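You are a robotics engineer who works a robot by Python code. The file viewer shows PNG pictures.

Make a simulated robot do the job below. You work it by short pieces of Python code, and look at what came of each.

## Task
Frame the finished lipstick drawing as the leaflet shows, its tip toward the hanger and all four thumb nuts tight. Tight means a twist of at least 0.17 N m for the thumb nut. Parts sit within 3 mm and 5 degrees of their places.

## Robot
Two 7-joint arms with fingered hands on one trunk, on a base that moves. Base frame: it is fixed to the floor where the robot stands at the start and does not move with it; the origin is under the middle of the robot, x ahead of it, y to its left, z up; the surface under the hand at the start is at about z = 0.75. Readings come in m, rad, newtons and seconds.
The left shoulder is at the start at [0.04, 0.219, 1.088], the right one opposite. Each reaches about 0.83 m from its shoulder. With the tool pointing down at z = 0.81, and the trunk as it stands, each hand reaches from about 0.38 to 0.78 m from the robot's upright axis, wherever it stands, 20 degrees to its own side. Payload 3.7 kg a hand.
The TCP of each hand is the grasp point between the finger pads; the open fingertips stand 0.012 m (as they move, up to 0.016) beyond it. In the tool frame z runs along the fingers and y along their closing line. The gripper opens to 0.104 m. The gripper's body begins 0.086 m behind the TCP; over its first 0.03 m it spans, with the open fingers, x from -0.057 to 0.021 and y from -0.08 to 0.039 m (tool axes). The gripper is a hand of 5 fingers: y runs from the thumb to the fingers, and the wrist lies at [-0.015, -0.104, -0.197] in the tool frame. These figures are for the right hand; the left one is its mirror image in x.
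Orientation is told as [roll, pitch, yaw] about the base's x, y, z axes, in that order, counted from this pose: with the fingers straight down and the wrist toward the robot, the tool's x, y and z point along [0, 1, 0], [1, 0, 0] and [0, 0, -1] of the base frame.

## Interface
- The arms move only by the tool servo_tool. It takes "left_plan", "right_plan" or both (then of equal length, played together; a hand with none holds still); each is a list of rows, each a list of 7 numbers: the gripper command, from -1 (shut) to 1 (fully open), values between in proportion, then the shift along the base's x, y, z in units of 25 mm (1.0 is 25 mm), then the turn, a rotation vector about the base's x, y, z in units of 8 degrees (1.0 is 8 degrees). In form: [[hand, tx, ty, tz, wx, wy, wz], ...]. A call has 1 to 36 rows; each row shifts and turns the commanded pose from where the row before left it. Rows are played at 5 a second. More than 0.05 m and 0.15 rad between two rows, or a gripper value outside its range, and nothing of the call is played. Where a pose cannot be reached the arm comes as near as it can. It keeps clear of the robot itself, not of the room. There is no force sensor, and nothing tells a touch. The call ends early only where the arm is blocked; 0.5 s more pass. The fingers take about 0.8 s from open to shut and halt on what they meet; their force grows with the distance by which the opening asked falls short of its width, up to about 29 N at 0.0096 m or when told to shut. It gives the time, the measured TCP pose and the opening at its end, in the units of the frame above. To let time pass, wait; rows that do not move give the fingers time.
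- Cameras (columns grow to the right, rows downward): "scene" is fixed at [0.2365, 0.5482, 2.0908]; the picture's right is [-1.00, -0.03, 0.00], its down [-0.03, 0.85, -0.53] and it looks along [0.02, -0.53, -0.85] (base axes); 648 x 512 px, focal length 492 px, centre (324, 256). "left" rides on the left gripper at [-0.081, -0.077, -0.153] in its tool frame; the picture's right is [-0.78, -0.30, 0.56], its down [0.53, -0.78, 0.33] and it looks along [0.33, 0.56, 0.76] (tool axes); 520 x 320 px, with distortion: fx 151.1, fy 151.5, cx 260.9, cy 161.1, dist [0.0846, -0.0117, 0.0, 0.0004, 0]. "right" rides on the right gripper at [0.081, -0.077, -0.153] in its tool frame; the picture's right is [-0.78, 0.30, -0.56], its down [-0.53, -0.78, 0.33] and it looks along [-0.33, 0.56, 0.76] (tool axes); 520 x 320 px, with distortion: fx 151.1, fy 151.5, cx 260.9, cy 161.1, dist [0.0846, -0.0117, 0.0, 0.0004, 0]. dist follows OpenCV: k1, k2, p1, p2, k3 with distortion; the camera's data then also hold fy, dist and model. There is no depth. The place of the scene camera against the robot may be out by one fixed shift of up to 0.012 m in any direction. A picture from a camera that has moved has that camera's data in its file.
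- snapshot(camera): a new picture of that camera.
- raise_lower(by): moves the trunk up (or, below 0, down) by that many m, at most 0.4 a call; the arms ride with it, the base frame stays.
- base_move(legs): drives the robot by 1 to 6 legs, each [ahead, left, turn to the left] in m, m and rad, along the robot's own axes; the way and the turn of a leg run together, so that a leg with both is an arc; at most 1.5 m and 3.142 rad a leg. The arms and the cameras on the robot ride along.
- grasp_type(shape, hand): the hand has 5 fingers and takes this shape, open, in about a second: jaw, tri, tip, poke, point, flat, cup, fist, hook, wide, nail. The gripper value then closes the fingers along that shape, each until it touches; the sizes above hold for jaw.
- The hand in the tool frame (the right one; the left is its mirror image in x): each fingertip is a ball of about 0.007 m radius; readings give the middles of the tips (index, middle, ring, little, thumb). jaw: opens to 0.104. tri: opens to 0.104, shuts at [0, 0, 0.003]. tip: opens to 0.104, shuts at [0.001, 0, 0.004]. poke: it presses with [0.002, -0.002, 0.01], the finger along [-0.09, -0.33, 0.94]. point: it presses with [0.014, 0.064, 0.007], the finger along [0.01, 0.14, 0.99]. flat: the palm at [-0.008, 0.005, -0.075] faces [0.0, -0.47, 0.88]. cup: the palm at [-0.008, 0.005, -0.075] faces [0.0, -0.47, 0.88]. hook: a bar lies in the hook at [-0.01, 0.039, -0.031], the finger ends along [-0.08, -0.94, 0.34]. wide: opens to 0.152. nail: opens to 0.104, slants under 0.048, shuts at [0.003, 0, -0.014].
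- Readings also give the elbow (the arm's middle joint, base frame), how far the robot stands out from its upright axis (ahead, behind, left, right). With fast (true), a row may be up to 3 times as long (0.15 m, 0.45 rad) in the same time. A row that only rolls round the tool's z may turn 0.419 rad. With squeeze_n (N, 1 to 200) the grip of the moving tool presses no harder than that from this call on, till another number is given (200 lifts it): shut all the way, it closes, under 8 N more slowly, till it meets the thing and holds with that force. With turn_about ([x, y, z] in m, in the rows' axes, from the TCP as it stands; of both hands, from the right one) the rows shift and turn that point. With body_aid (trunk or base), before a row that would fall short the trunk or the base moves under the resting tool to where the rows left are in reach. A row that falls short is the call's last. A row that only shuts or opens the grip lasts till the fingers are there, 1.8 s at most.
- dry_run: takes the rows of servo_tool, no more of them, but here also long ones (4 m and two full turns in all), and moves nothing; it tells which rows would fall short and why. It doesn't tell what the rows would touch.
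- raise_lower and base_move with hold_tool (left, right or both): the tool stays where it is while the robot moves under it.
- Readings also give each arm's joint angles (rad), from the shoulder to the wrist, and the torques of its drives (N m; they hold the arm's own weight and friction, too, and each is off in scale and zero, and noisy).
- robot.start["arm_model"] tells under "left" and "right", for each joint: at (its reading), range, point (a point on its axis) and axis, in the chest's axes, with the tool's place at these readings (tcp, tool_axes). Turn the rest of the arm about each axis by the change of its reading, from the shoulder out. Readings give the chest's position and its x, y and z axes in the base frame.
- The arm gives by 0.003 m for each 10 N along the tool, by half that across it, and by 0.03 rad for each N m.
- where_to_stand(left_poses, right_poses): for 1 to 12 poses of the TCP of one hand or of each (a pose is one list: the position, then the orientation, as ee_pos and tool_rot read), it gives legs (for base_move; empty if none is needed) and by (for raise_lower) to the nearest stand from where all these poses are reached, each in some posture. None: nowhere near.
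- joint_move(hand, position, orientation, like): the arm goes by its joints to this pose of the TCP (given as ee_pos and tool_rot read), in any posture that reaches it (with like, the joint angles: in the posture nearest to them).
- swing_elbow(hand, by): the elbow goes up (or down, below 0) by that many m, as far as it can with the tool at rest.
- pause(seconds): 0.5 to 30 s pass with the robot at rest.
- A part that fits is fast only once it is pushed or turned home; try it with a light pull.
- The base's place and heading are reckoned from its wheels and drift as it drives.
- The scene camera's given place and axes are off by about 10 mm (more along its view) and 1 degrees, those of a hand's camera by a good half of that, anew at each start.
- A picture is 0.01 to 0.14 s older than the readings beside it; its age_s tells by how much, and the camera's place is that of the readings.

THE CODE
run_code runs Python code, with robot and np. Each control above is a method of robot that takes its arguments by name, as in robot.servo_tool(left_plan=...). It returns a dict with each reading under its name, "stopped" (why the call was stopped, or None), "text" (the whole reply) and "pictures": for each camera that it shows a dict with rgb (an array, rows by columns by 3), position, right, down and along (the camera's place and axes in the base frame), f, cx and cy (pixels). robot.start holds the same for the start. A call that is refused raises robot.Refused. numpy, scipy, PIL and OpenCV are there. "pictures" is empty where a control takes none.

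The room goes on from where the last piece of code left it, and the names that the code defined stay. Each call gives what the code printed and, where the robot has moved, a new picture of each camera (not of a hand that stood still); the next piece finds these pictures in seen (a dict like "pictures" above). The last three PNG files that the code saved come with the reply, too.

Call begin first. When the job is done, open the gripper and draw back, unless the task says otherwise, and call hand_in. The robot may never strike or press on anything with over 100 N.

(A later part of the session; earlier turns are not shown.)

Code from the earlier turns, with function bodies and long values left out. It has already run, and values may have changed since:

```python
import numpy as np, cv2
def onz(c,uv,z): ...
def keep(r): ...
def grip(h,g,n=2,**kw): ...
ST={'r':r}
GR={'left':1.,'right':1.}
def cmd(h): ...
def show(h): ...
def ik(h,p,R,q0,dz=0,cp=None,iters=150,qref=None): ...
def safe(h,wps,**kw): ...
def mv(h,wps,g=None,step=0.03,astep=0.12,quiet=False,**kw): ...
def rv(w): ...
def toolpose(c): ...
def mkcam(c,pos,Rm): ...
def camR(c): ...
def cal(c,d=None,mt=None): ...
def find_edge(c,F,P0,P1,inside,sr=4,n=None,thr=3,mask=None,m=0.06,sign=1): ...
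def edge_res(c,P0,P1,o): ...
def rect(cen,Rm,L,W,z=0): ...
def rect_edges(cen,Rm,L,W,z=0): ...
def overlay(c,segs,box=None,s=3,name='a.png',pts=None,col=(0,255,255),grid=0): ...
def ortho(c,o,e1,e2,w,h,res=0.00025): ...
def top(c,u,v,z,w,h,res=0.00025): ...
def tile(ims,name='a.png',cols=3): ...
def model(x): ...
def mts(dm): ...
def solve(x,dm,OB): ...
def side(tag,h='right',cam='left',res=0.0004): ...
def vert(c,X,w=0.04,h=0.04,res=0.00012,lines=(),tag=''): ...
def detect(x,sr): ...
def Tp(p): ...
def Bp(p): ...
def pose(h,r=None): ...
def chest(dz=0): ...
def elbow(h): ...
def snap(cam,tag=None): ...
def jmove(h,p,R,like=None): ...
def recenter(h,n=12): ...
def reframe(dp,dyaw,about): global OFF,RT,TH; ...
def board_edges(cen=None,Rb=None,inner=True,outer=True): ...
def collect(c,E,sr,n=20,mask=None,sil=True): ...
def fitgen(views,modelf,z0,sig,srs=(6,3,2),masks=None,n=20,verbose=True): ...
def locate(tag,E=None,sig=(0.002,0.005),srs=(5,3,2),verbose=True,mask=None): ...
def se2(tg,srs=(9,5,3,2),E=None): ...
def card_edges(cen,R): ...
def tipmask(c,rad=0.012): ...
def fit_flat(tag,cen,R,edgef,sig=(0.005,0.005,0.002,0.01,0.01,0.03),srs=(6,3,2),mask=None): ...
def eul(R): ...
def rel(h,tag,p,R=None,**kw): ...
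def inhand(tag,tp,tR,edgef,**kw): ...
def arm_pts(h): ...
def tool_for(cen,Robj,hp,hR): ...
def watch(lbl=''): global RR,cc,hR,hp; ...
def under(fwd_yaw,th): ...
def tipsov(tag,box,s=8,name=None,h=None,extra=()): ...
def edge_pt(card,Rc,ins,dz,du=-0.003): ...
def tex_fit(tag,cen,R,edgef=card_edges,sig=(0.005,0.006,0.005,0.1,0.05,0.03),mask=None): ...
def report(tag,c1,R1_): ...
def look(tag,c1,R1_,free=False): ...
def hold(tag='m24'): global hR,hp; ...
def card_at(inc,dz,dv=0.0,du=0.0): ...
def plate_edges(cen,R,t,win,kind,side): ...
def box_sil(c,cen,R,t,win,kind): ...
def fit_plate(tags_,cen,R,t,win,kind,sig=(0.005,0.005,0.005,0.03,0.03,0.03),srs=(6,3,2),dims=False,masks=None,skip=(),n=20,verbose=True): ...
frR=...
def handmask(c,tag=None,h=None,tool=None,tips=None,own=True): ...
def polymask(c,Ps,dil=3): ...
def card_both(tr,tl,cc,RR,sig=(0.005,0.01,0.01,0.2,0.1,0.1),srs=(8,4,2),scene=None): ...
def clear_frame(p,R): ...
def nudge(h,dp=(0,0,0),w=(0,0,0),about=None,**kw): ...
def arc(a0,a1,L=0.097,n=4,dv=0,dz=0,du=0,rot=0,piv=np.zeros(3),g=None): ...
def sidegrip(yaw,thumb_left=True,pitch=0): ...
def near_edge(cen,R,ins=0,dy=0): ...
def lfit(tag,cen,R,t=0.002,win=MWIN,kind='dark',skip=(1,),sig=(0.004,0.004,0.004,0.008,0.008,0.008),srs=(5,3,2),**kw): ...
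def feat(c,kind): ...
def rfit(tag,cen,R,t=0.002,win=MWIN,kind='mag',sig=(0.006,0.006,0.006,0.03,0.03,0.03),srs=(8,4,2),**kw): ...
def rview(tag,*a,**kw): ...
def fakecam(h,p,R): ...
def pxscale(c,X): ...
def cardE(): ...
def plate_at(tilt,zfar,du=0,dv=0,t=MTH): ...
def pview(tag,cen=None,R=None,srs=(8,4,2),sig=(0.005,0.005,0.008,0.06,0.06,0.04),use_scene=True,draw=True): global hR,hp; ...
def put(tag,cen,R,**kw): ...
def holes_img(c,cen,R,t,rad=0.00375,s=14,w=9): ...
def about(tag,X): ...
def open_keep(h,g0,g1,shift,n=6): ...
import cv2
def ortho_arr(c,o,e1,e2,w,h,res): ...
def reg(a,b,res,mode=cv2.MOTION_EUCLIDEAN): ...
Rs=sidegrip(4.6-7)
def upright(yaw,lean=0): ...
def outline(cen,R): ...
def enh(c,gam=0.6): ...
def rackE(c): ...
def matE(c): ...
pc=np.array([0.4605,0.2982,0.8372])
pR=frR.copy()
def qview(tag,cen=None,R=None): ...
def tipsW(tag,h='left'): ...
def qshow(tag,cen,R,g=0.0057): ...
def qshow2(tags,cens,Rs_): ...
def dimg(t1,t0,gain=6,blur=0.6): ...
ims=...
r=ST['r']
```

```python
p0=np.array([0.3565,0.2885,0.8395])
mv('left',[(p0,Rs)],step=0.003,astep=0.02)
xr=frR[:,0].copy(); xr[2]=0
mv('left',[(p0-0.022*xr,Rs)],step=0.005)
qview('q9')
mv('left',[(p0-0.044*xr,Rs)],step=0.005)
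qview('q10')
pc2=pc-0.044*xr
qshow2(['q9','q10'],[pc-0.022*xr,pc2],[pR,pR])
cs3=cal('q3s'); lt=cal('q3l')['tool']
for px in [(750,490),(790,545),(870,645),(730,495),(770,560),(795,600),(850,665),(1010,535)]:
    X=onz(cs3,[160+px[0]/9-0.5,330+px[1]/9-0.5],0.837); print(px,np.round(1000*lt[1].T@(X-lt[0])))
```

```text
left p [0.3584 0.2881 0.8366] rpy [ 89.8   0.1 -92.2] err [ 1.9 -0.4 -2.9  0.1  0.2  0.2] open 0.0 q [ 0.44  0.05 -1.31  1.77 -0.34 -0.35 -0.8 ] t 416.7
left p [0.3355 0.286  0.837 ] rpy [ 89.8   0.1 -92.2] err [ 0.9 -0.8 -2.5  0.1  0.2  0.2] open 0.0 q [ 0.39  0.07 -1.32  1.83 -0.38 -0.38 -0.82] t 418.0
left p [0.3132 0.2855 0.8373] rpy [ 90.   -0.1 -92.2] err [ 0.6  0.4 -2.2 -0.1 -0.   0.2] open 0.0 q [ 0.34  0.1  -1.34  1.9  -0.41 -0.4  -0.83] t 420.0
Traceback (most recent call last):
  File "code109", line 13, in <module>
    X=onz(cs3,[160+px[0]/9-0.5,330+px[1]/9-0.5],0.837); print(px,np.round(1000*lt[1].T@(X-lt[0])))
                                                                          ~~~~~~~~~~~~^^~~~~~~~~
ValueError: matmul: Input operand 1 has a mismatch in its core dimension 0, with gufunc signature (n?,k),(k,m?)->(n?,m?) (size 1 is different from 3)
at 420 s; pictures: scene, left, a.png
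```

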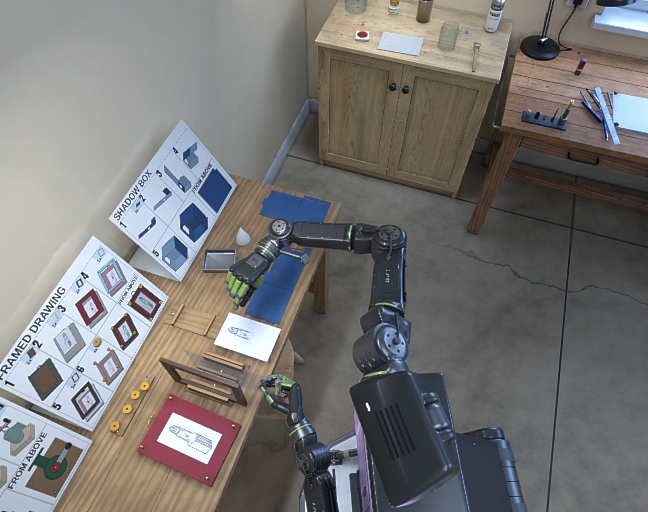

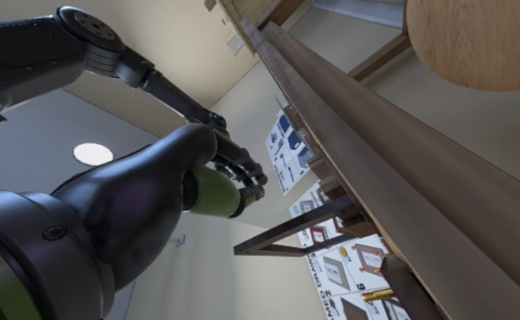

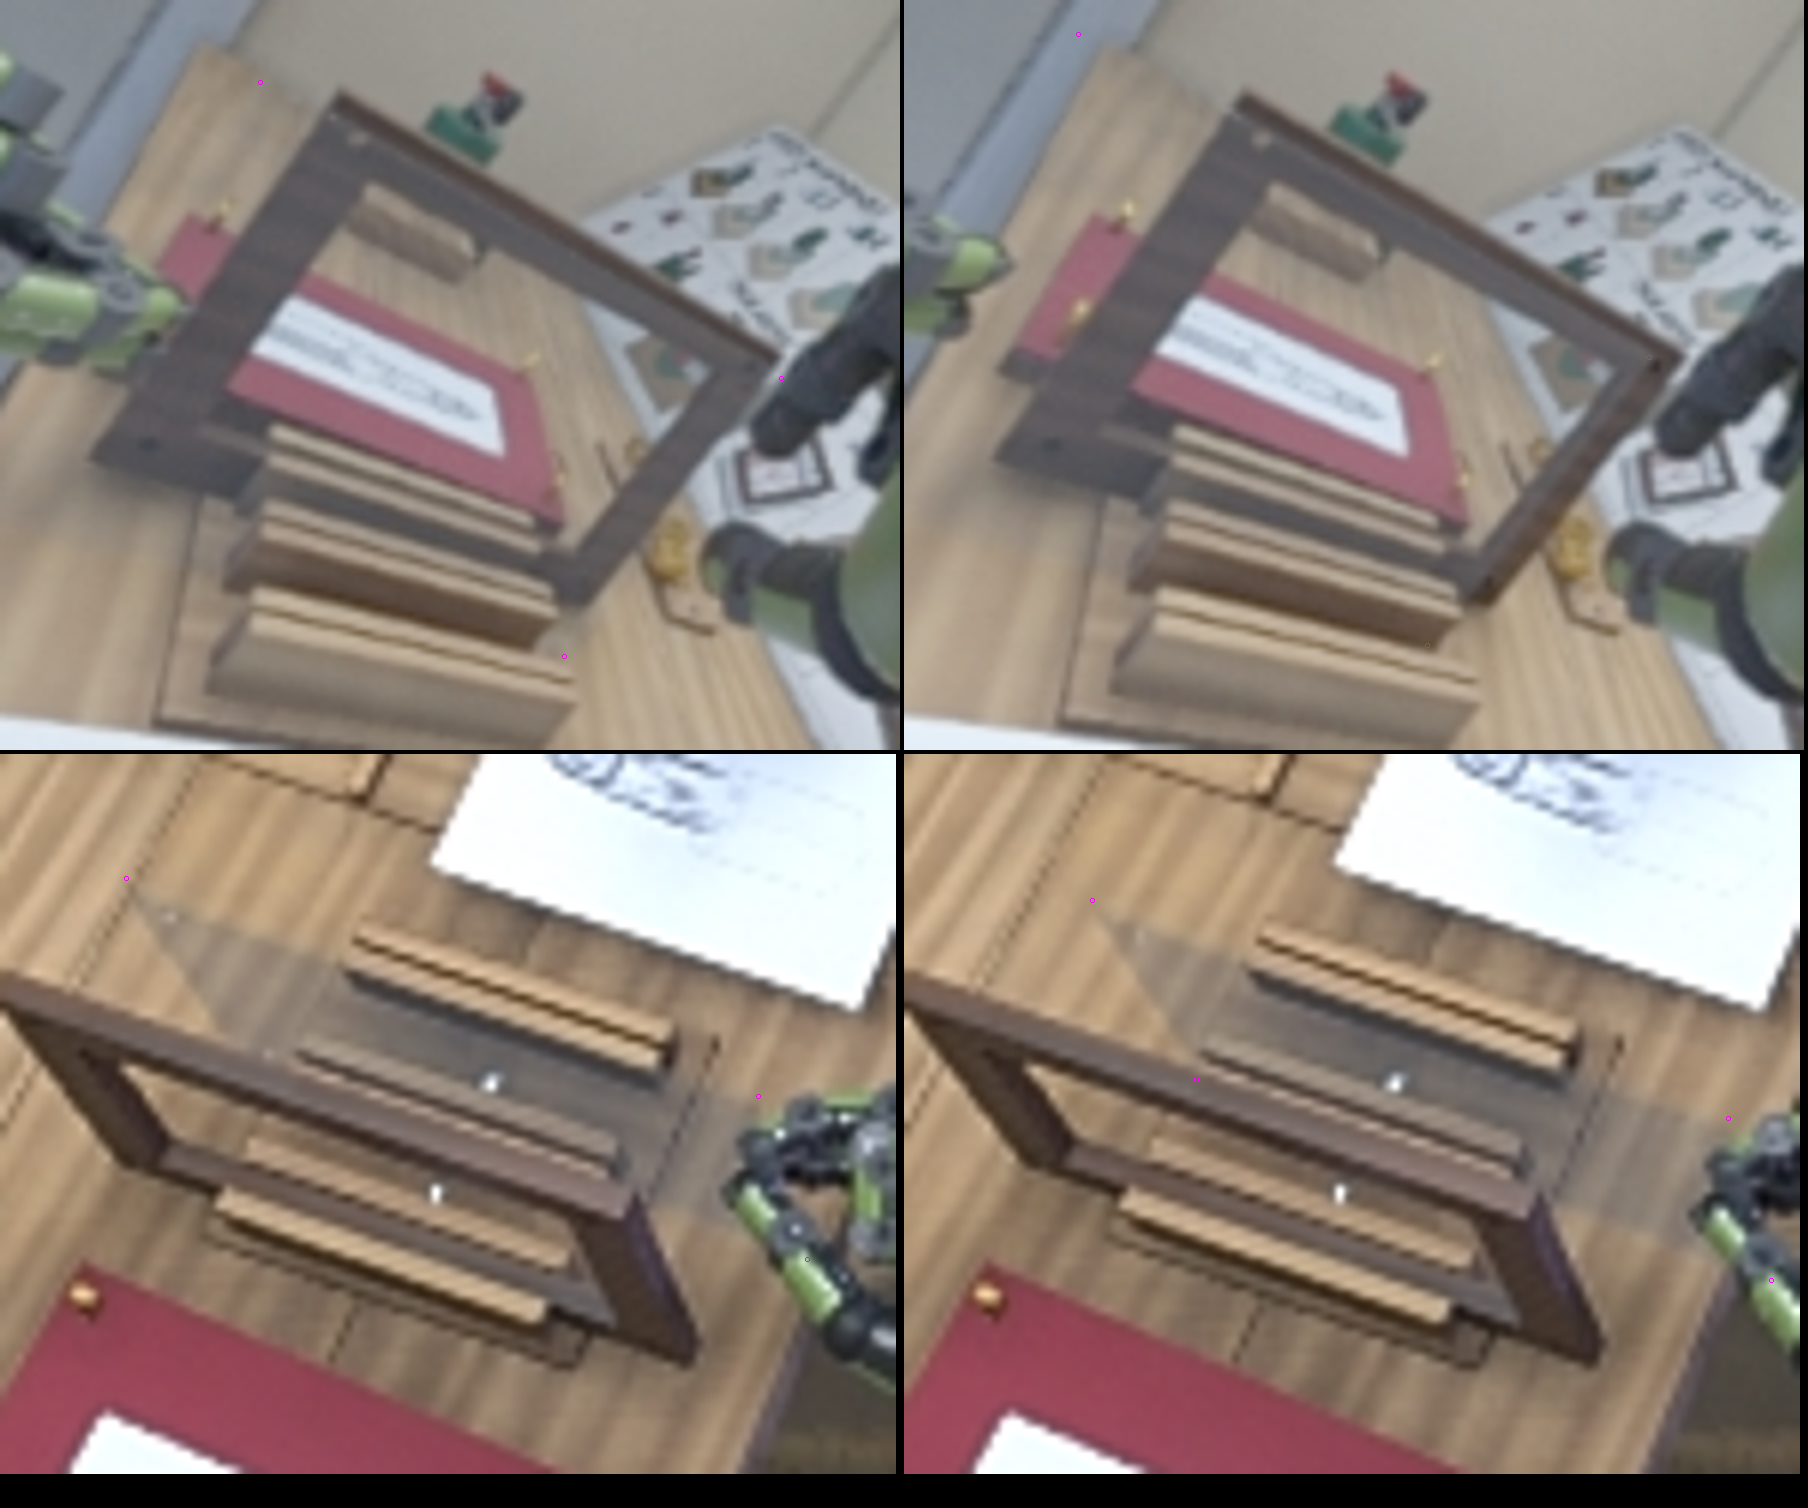

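```python
for px in [(750,490),(790,545),(870,645),(730,495),(770,560),(795,600),(850,665),(1010,535)]:
    X=onz(cs3,[160+px[0]/9-0.5,330+px[1]/9-0.5],0.837).ravel(); print(px,np.round(1000*lt[1].T@(X-lt[0])))
nudge('left',dp=(0,-0.001,0))
grip('left',-0.9,2); grip('left',-0.75,2)
p,R=cmd('left')
mv('left',[(p-0.05*xr,Rs)],step=0.012)
keep(robot.grasp_type(shape='jaw',hand='left')); GR['left']=1.0
grip('left',-0.78,2)
qview('q11')
print(ST['r']['left_fingertips'])
cs_=cal('q11s'); lt=cal('q11l')['tool']
segs=[(lt[0]+lt[1]@[0,y,0.01],lt[0]+lt[1]@[0,y,-0.09]) for y in (-0.04,-0.02,0,0.02,0.04)]+[(lt[0]+lt[1]@[0,-0.04,z],lt[0]+lt[1]@[0,0.04,z]) for z in (0,-0.02,-0.04,-0.06,-0.08)]
a=overlay(cs_,segs+outline(pc2,pR),(230,360,330,450),9,None); b=overlay(enh(cs_),[],(230,360,330,450),9,None)
tile([a,b],'a.png',2)
cq=cal('q11')
overlay(enh(cq),segs,(20,30,200,190),7,'b.png')
```

```text
(750, 490) [  0. -15.   6.]
(790, 545) [  0. -24. -12.]
(870, 645) [  0. -39. -47.]
(730, 495) [  0. -19.  10.]
(770, 560) [  0. -30. -10.]
(795, 600) [  0. -37. -22.]
(850, 665) [  0. -46. -45.]
(1010, 535) [ -0.   6. -68.]
left p [0.3147 0.2854 0.8363] rpy [ 89.8   0.  -92.2] err [ 2.1  1.3 -3.2  0.   0.2  0.2] open 0.0036 q [ 0.34  0.1  -1.34  1.89 -0.41 -0.4  -0.83] t 421.5
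left p [0.3146 0.2853 0.8364] rpy [ 89.8   0.  -92.2] err [ 1.9  1.2 -3.1  0.   0.2  0.2] open 0.0121 q [ 0.34  0.1  -1.34  1.89 -0.41 -0.4  -0.83] t 422.6
left p [0.2635 0.2801 0.8364] rpy [ 89.8   0.1 -92.2] err [ 0.7 -0.1 -3.1  0.1  0.2  0.2] open 0.0121 q [ 0.22  0.15 -1.37  2.02 -0.5  -0.44 -0.86] t 424.1
left p [0.2631 0.2803 0.8364] rpy [ 89.8   0.  -92.2] err [ 0.3  0.  -3.1  0.   0.2  0.2] open 0.0093 q [ 0.22  0.15 -1.37  2.02 -0.5  -0.44 -0.86] t 427.1
[[-0.0061, 0.0127, 0.0037], [0.011, 0.0127, 0.0041], [0.0284, 0.0128, 0.0005], [0.0427, 0.0144, -0.0119], [0.0002, -0.0142, 0.0029]]
at 427 s; pictures: scene, left, a.png, b.png
```

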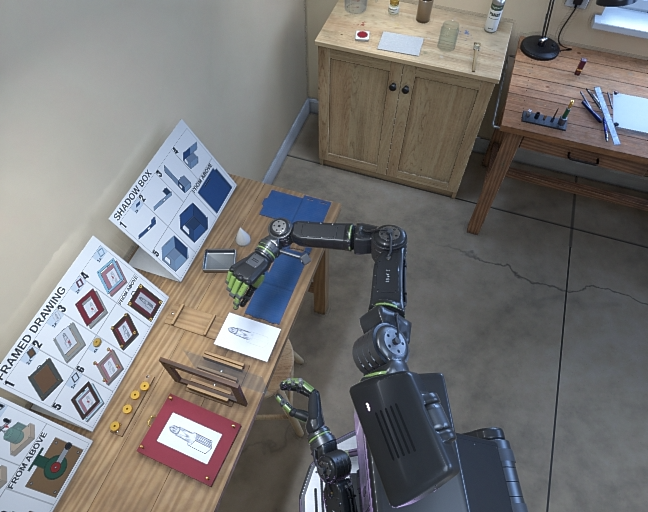

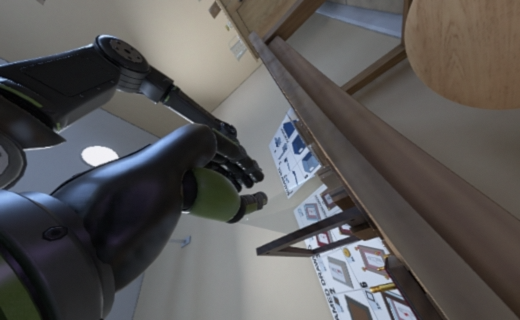

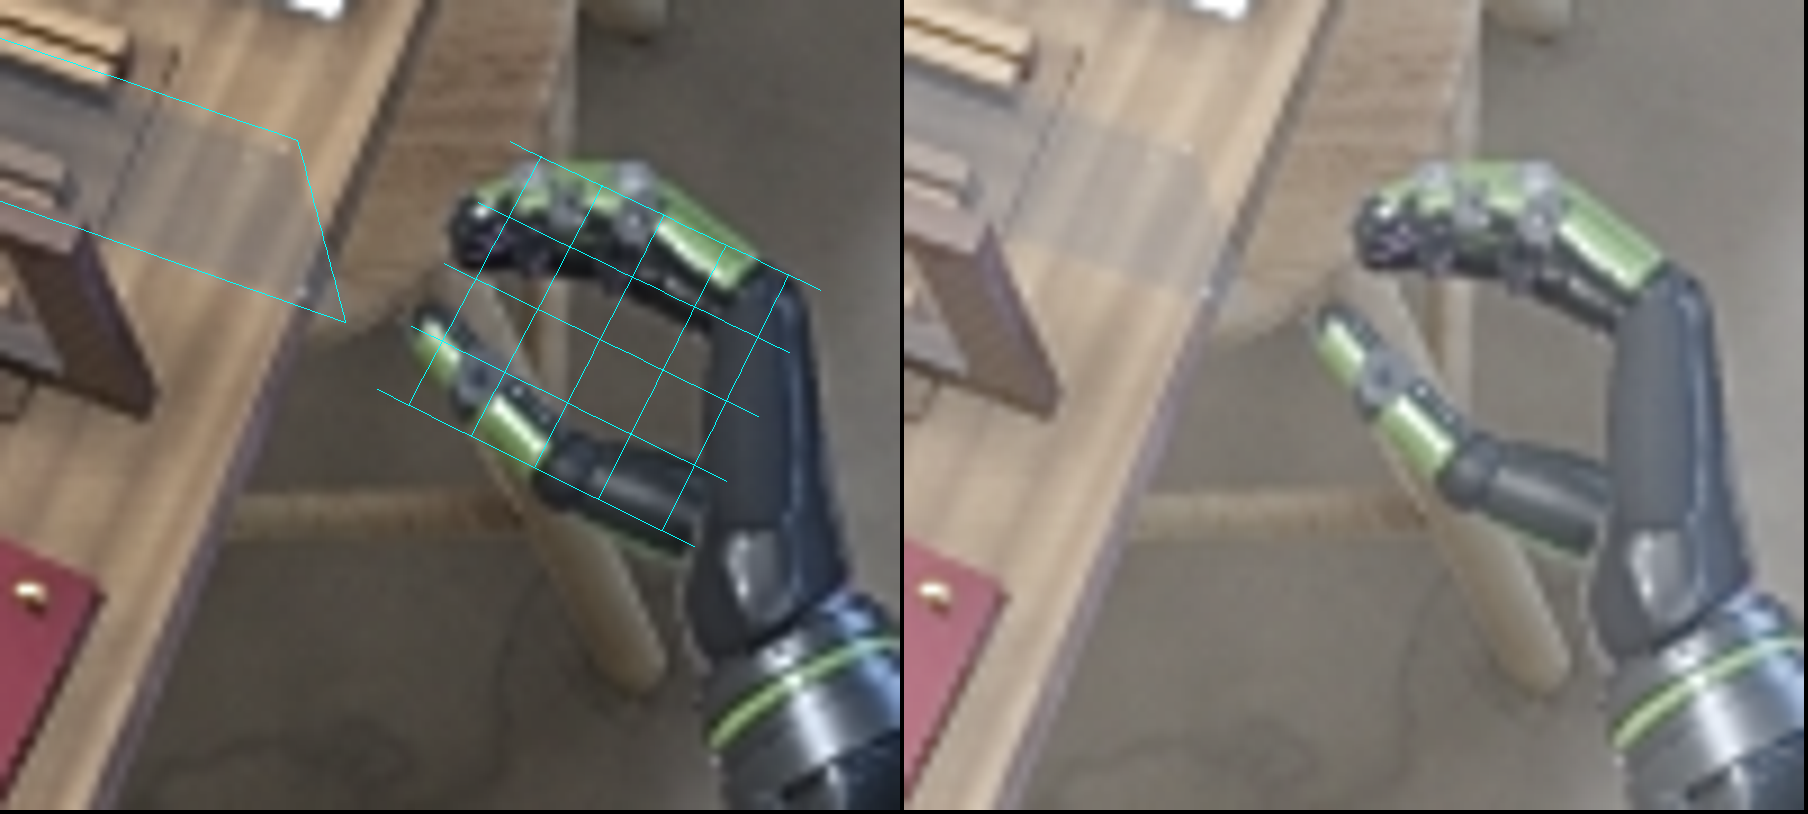

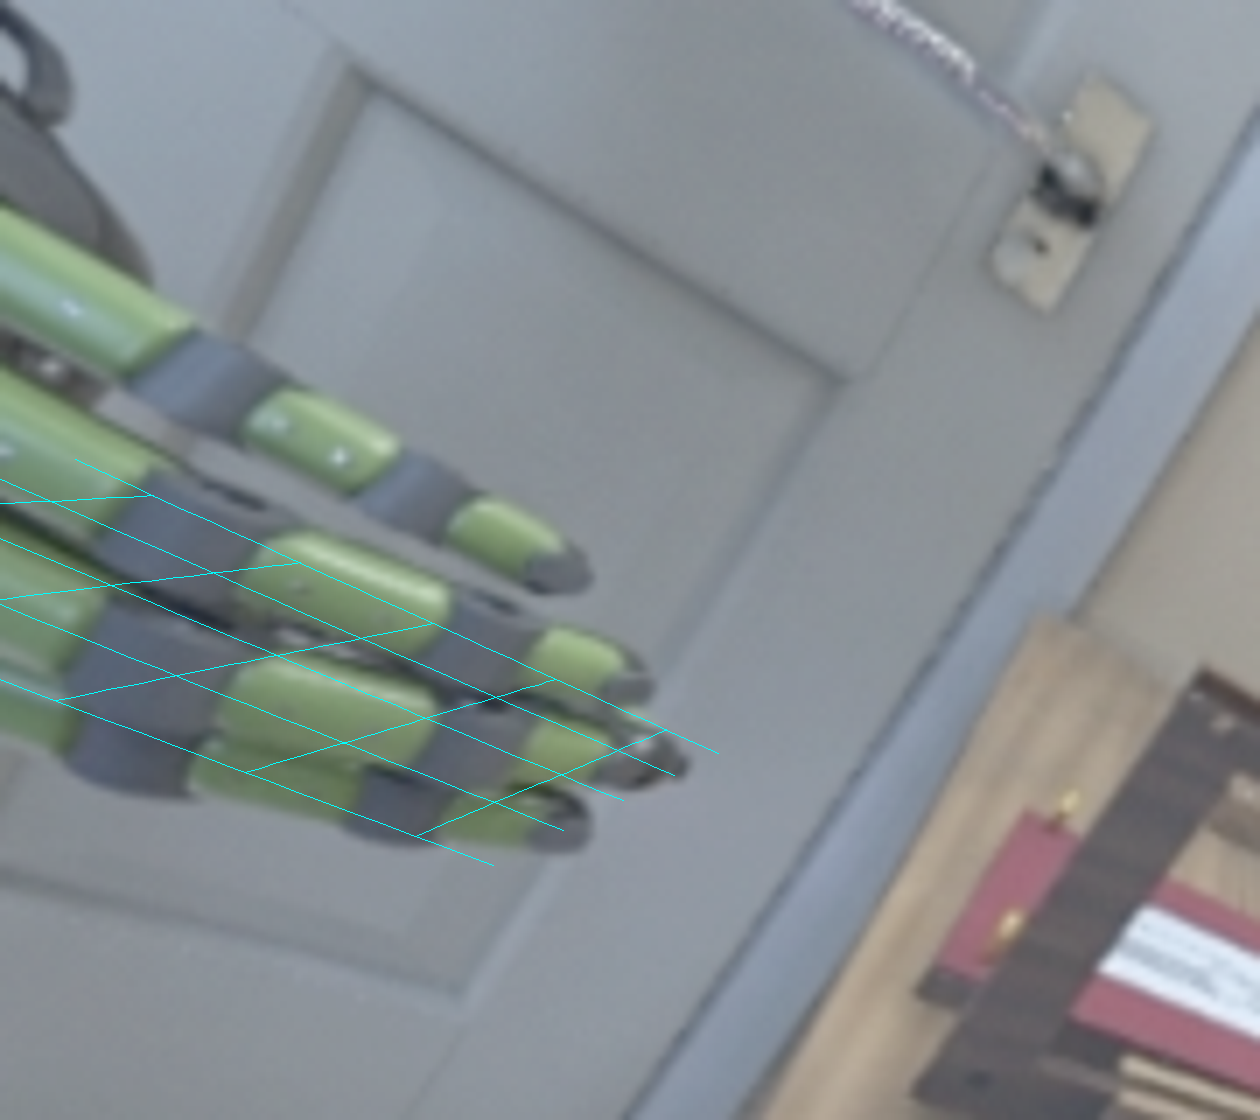

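```python
pg=np.array([0.363,0.2883,0.832])
mv('left',[(pg-0.085*xr,Rs),(pg-0.05*xr,Rs)],step=0.008,quiet=True)
qview('q12')
mv('left',[(pg-0.012*xr,Rs)],step=0.008)
qview('q13')
ims=[overlay(enh(cal(t+'s'),0.8),[],(200,345,300,435),9,None) for t in ('q12','q13')]
ims+=[overlay(enh(cal(t+'l')),[],(190,120,340,255),6,None) for t in ('q12','q13')]
tile(ims,'a.png',2)
```

```text
left p [0.3535 0.2873 0.8287] rpy [ 89.9  -0.1 -92.1] err [ 2.4 -0.1 -3.3 -0.1  0.1  0.3] open 0.0094 q [ 0.42  0.05 -1.31  1.76 -0.37 -0.33 -0.8 ] t 430.7
at 431 s; pictures: scene, left, a.png
```

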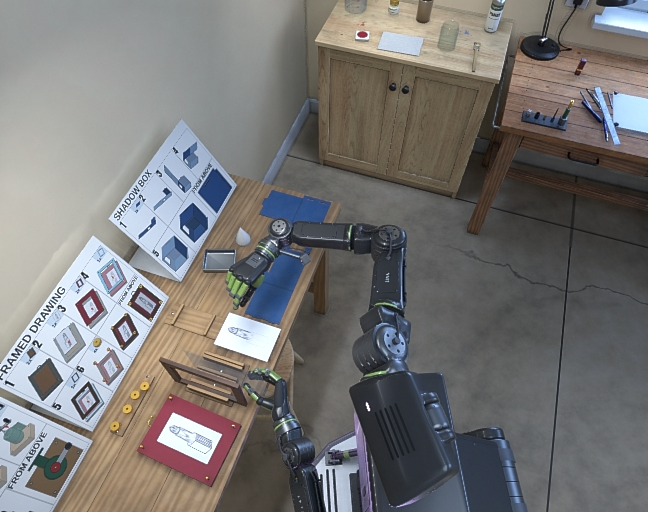

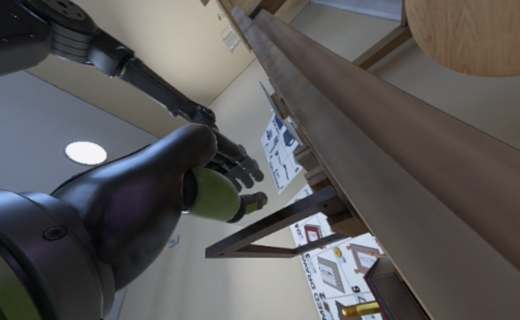

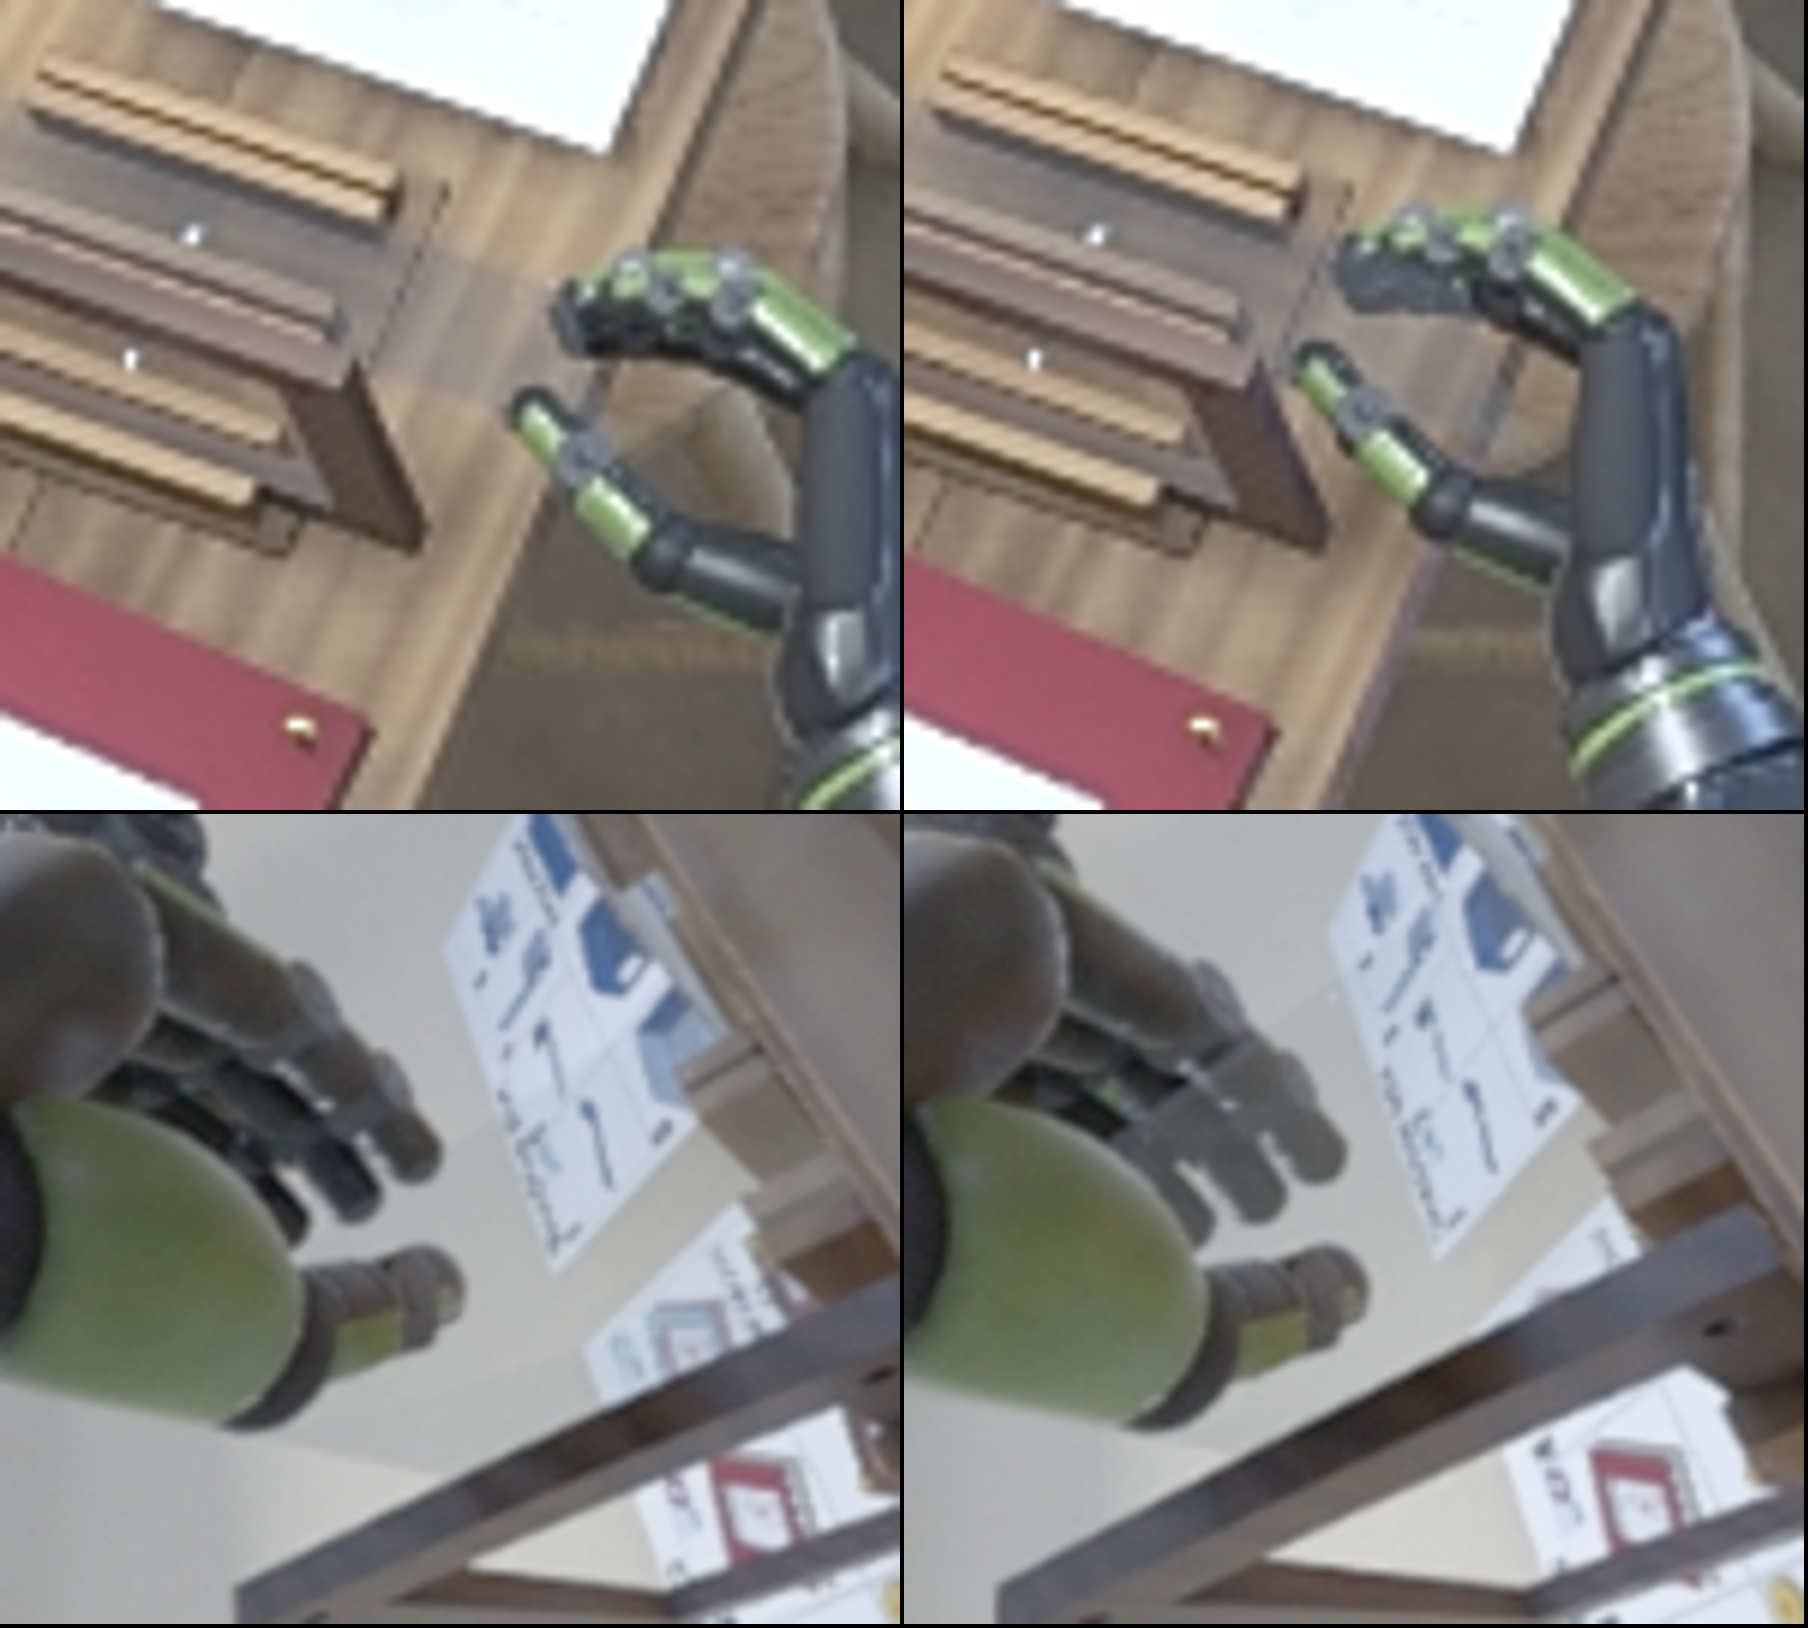

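```python
pg2=pg+0.004*xr
mv('left',[(pg2,Rs)],step=0.004)
qview('q14')
grip('left',-1,2,squeeze_n=200); print(ST['r']['left_fingertips'])
qview('q15')
mv('left',[(pg2+[0,0,0.013],Rs)],step=0.004); print(ST['r']['left_fingertips'])
qview('q16')
ims=[overlay(enh(cal(t+'s'),0.8),[],(175,335,285,425),8,None) for t in ('q14','q15')]
ims+=[overlay(dimg('q16','q15'),[],(115,100,265,225),6,None),overlay(dimg('q16s','q15s',4),[],(175,335,285,425),8,None)]
tile(ims,'a.png',2)
```

```text
left p [0.3696 0.2881 0.829 ] rpy [ 89.8   0.  -92.2] err [ 2.6 -0.5 -3.   0.   0.2  0.2] open 0.0094 q [ 0.45  0.03 -1.3   1.71 -0.35 -0.31 -0.79] t 432.3
left p [0.3707 0.2894 0.8295] rpy [ 90.2   0.4 -92.1] err [ 3.7  0.8 -2.5  0.4 -0.2  0.3] open 0.0001 q [ 0.45  0.03 -1.3   1.71 -0.36 -0.31 -0.79] t 433.5
[[-0.0049, 0.0059, 0.0027], [0.011, 0.006, 0.0043], [0.027, 0.0047, 0.0007], [0.0423, 0.0062, -0.0125], [0.0008, -0.0058, 0.0032]]
left p [0.3723 0.2899 0.8378] rpy [ 89.3   0.6 -92.2] err [ 5.3  1.3 -7.2  0.7  0.7  0.2] open 0.0001 q [ 0.49  0.03 -1.32  1.74 -0.32 -0.35 -0.79] t 434.6
[[-0.0049, 0.0059, 0.0027], [0.011, 0.006, 0.0043], [0.0275, 0.0054, 0.0001], [0.0429, 0.0059, -0.0115], [0.0008, -0.0058, 0.0032]]
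at 435 s; pictures: scene, left, a.png
```

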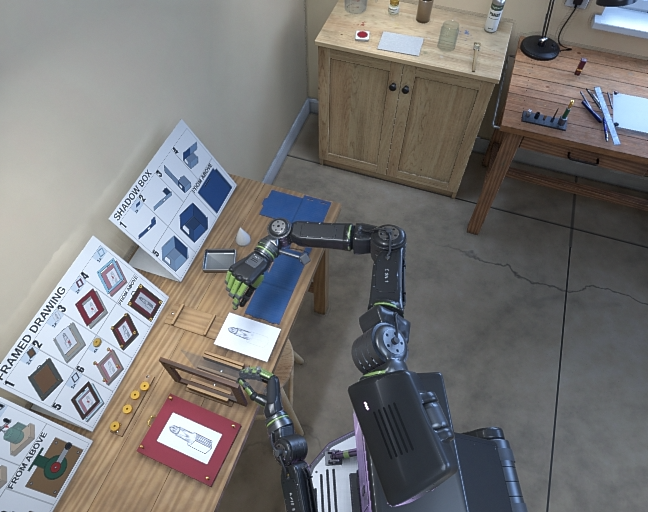

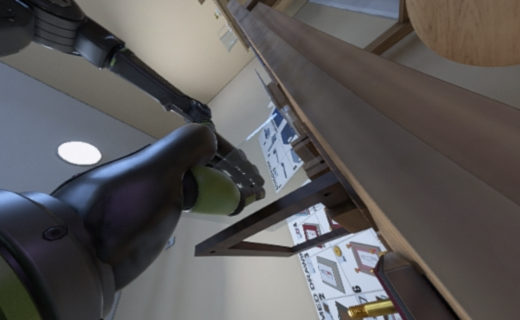

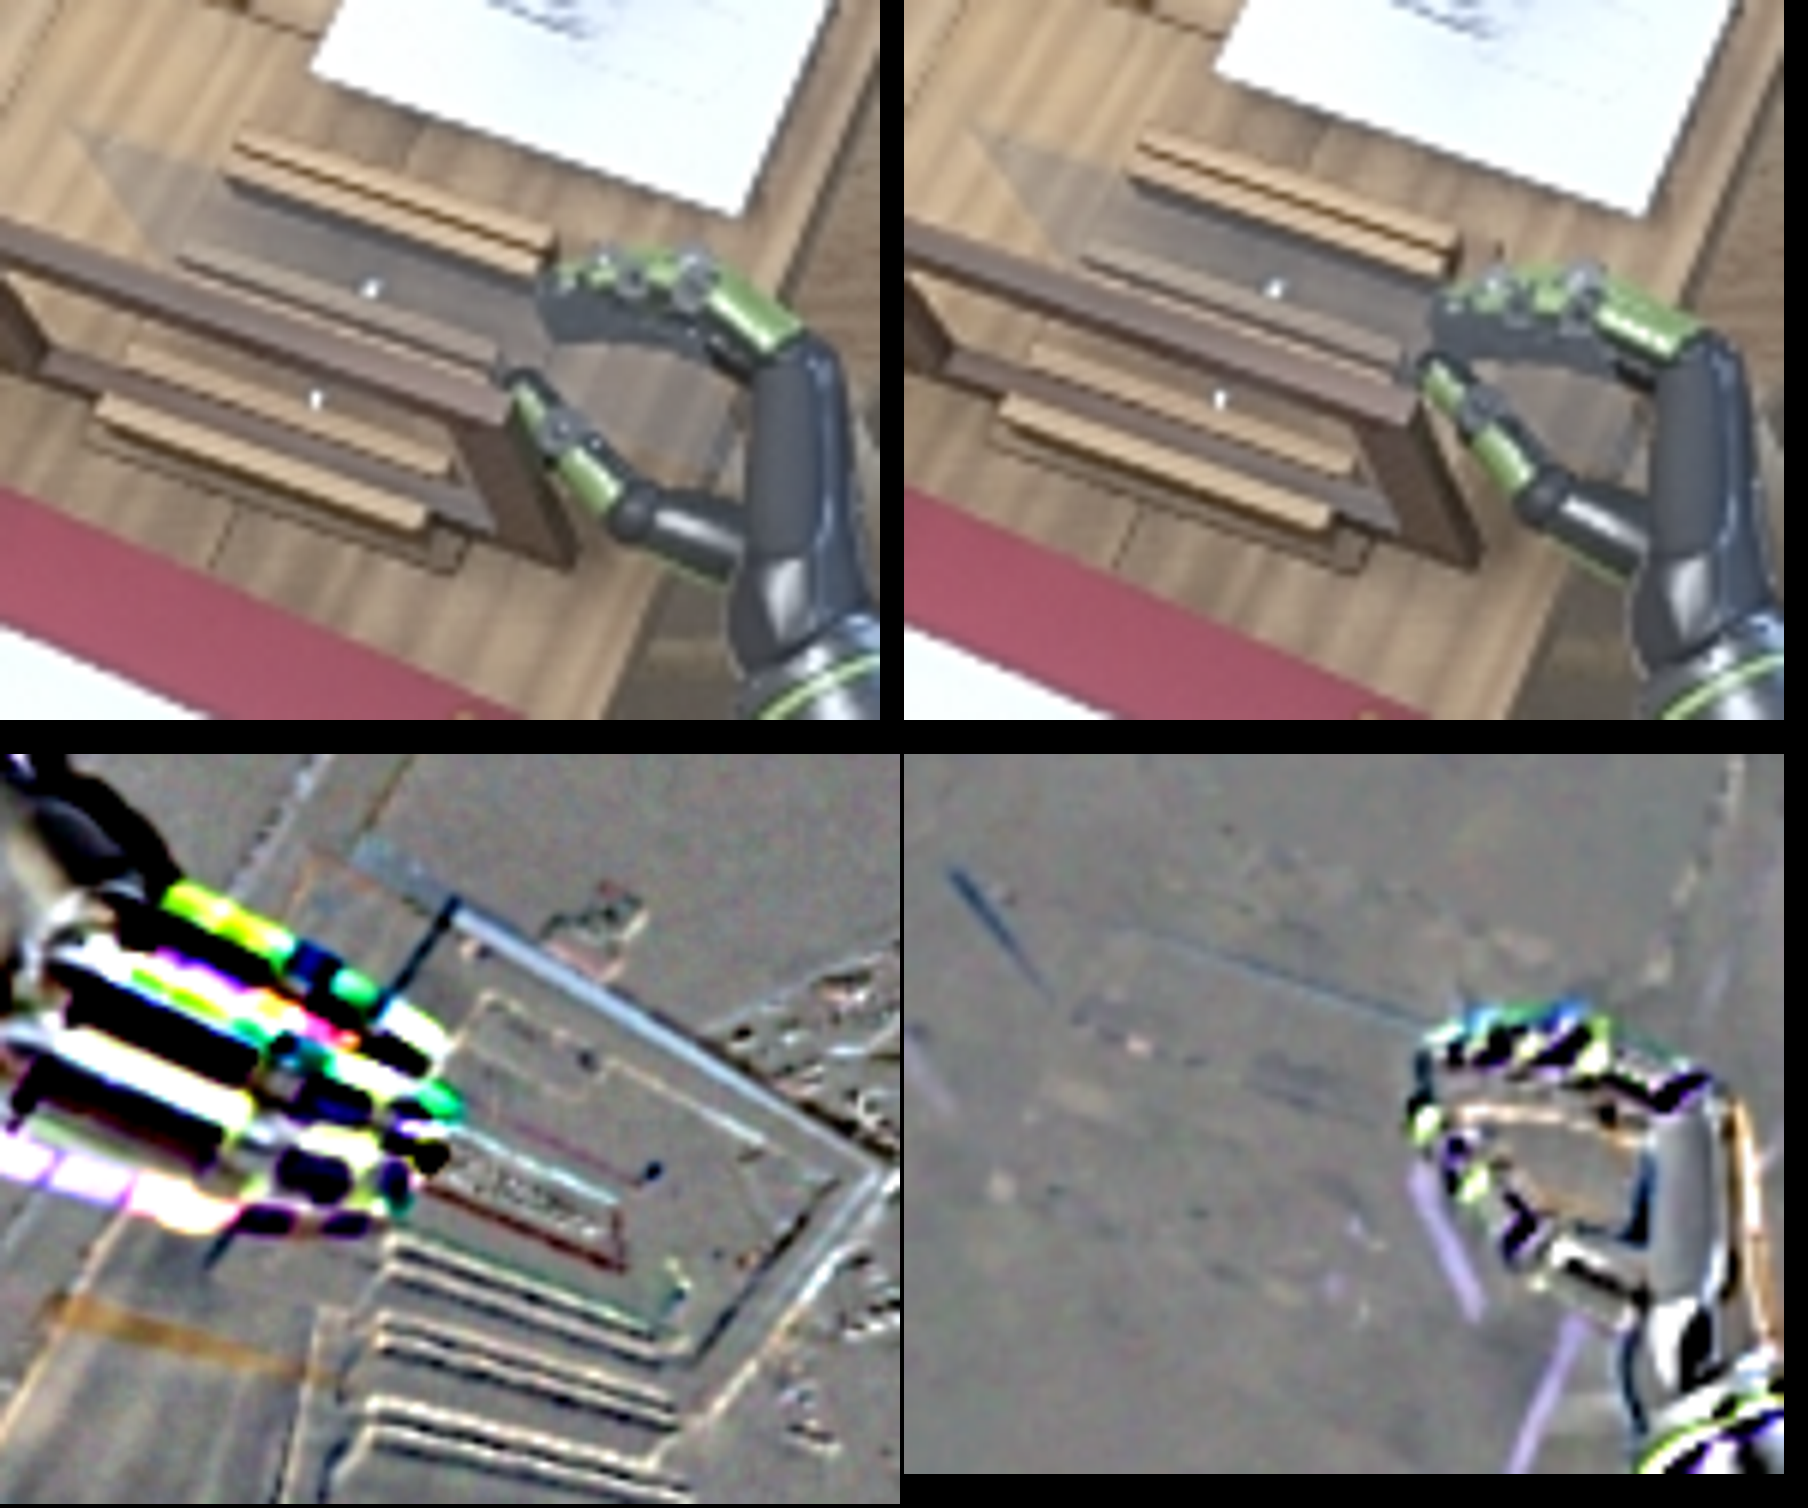

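```python
nudge('left',w=(3,0,4),astep=0.02); show('left'); print(ST['r']['left_fingertips'])
qview('q17')
ims=[overlay(dimg('q17','q15'),[],(115,100,265,225),6,None),overlay(dimg('q17s','q15s',4),[],(175,335,285,425),8,None),
     overlay(enh(cal('q17')),[],(115,100,265,225),6,None),overlay(enh(cal('q17l')),[],(190,100,340,235),6,None)]
tile(ims,'a.png',2)
```

```text
left p [0.3684 0.2886 0.8412] rpy [ 89.7   3.4 -88.3] err [ 1.4 -0.1 -3.8  0.4  0.3  0.1] open 0.0001 q [ 0.45 -0.   -1.31  1.75 -0.38 -0.46 -0.82] t 436.0
[[-0.0049, 0.0059, 0.0027], [0.011, 0.0058, 0.0037], [0.0274, 0.0037, 0.0], [0.043, 0.0028, -0.011], [0.0008, -0.0058, 0.0032]]
at 436 s; pictures: scene, left, a.png
```

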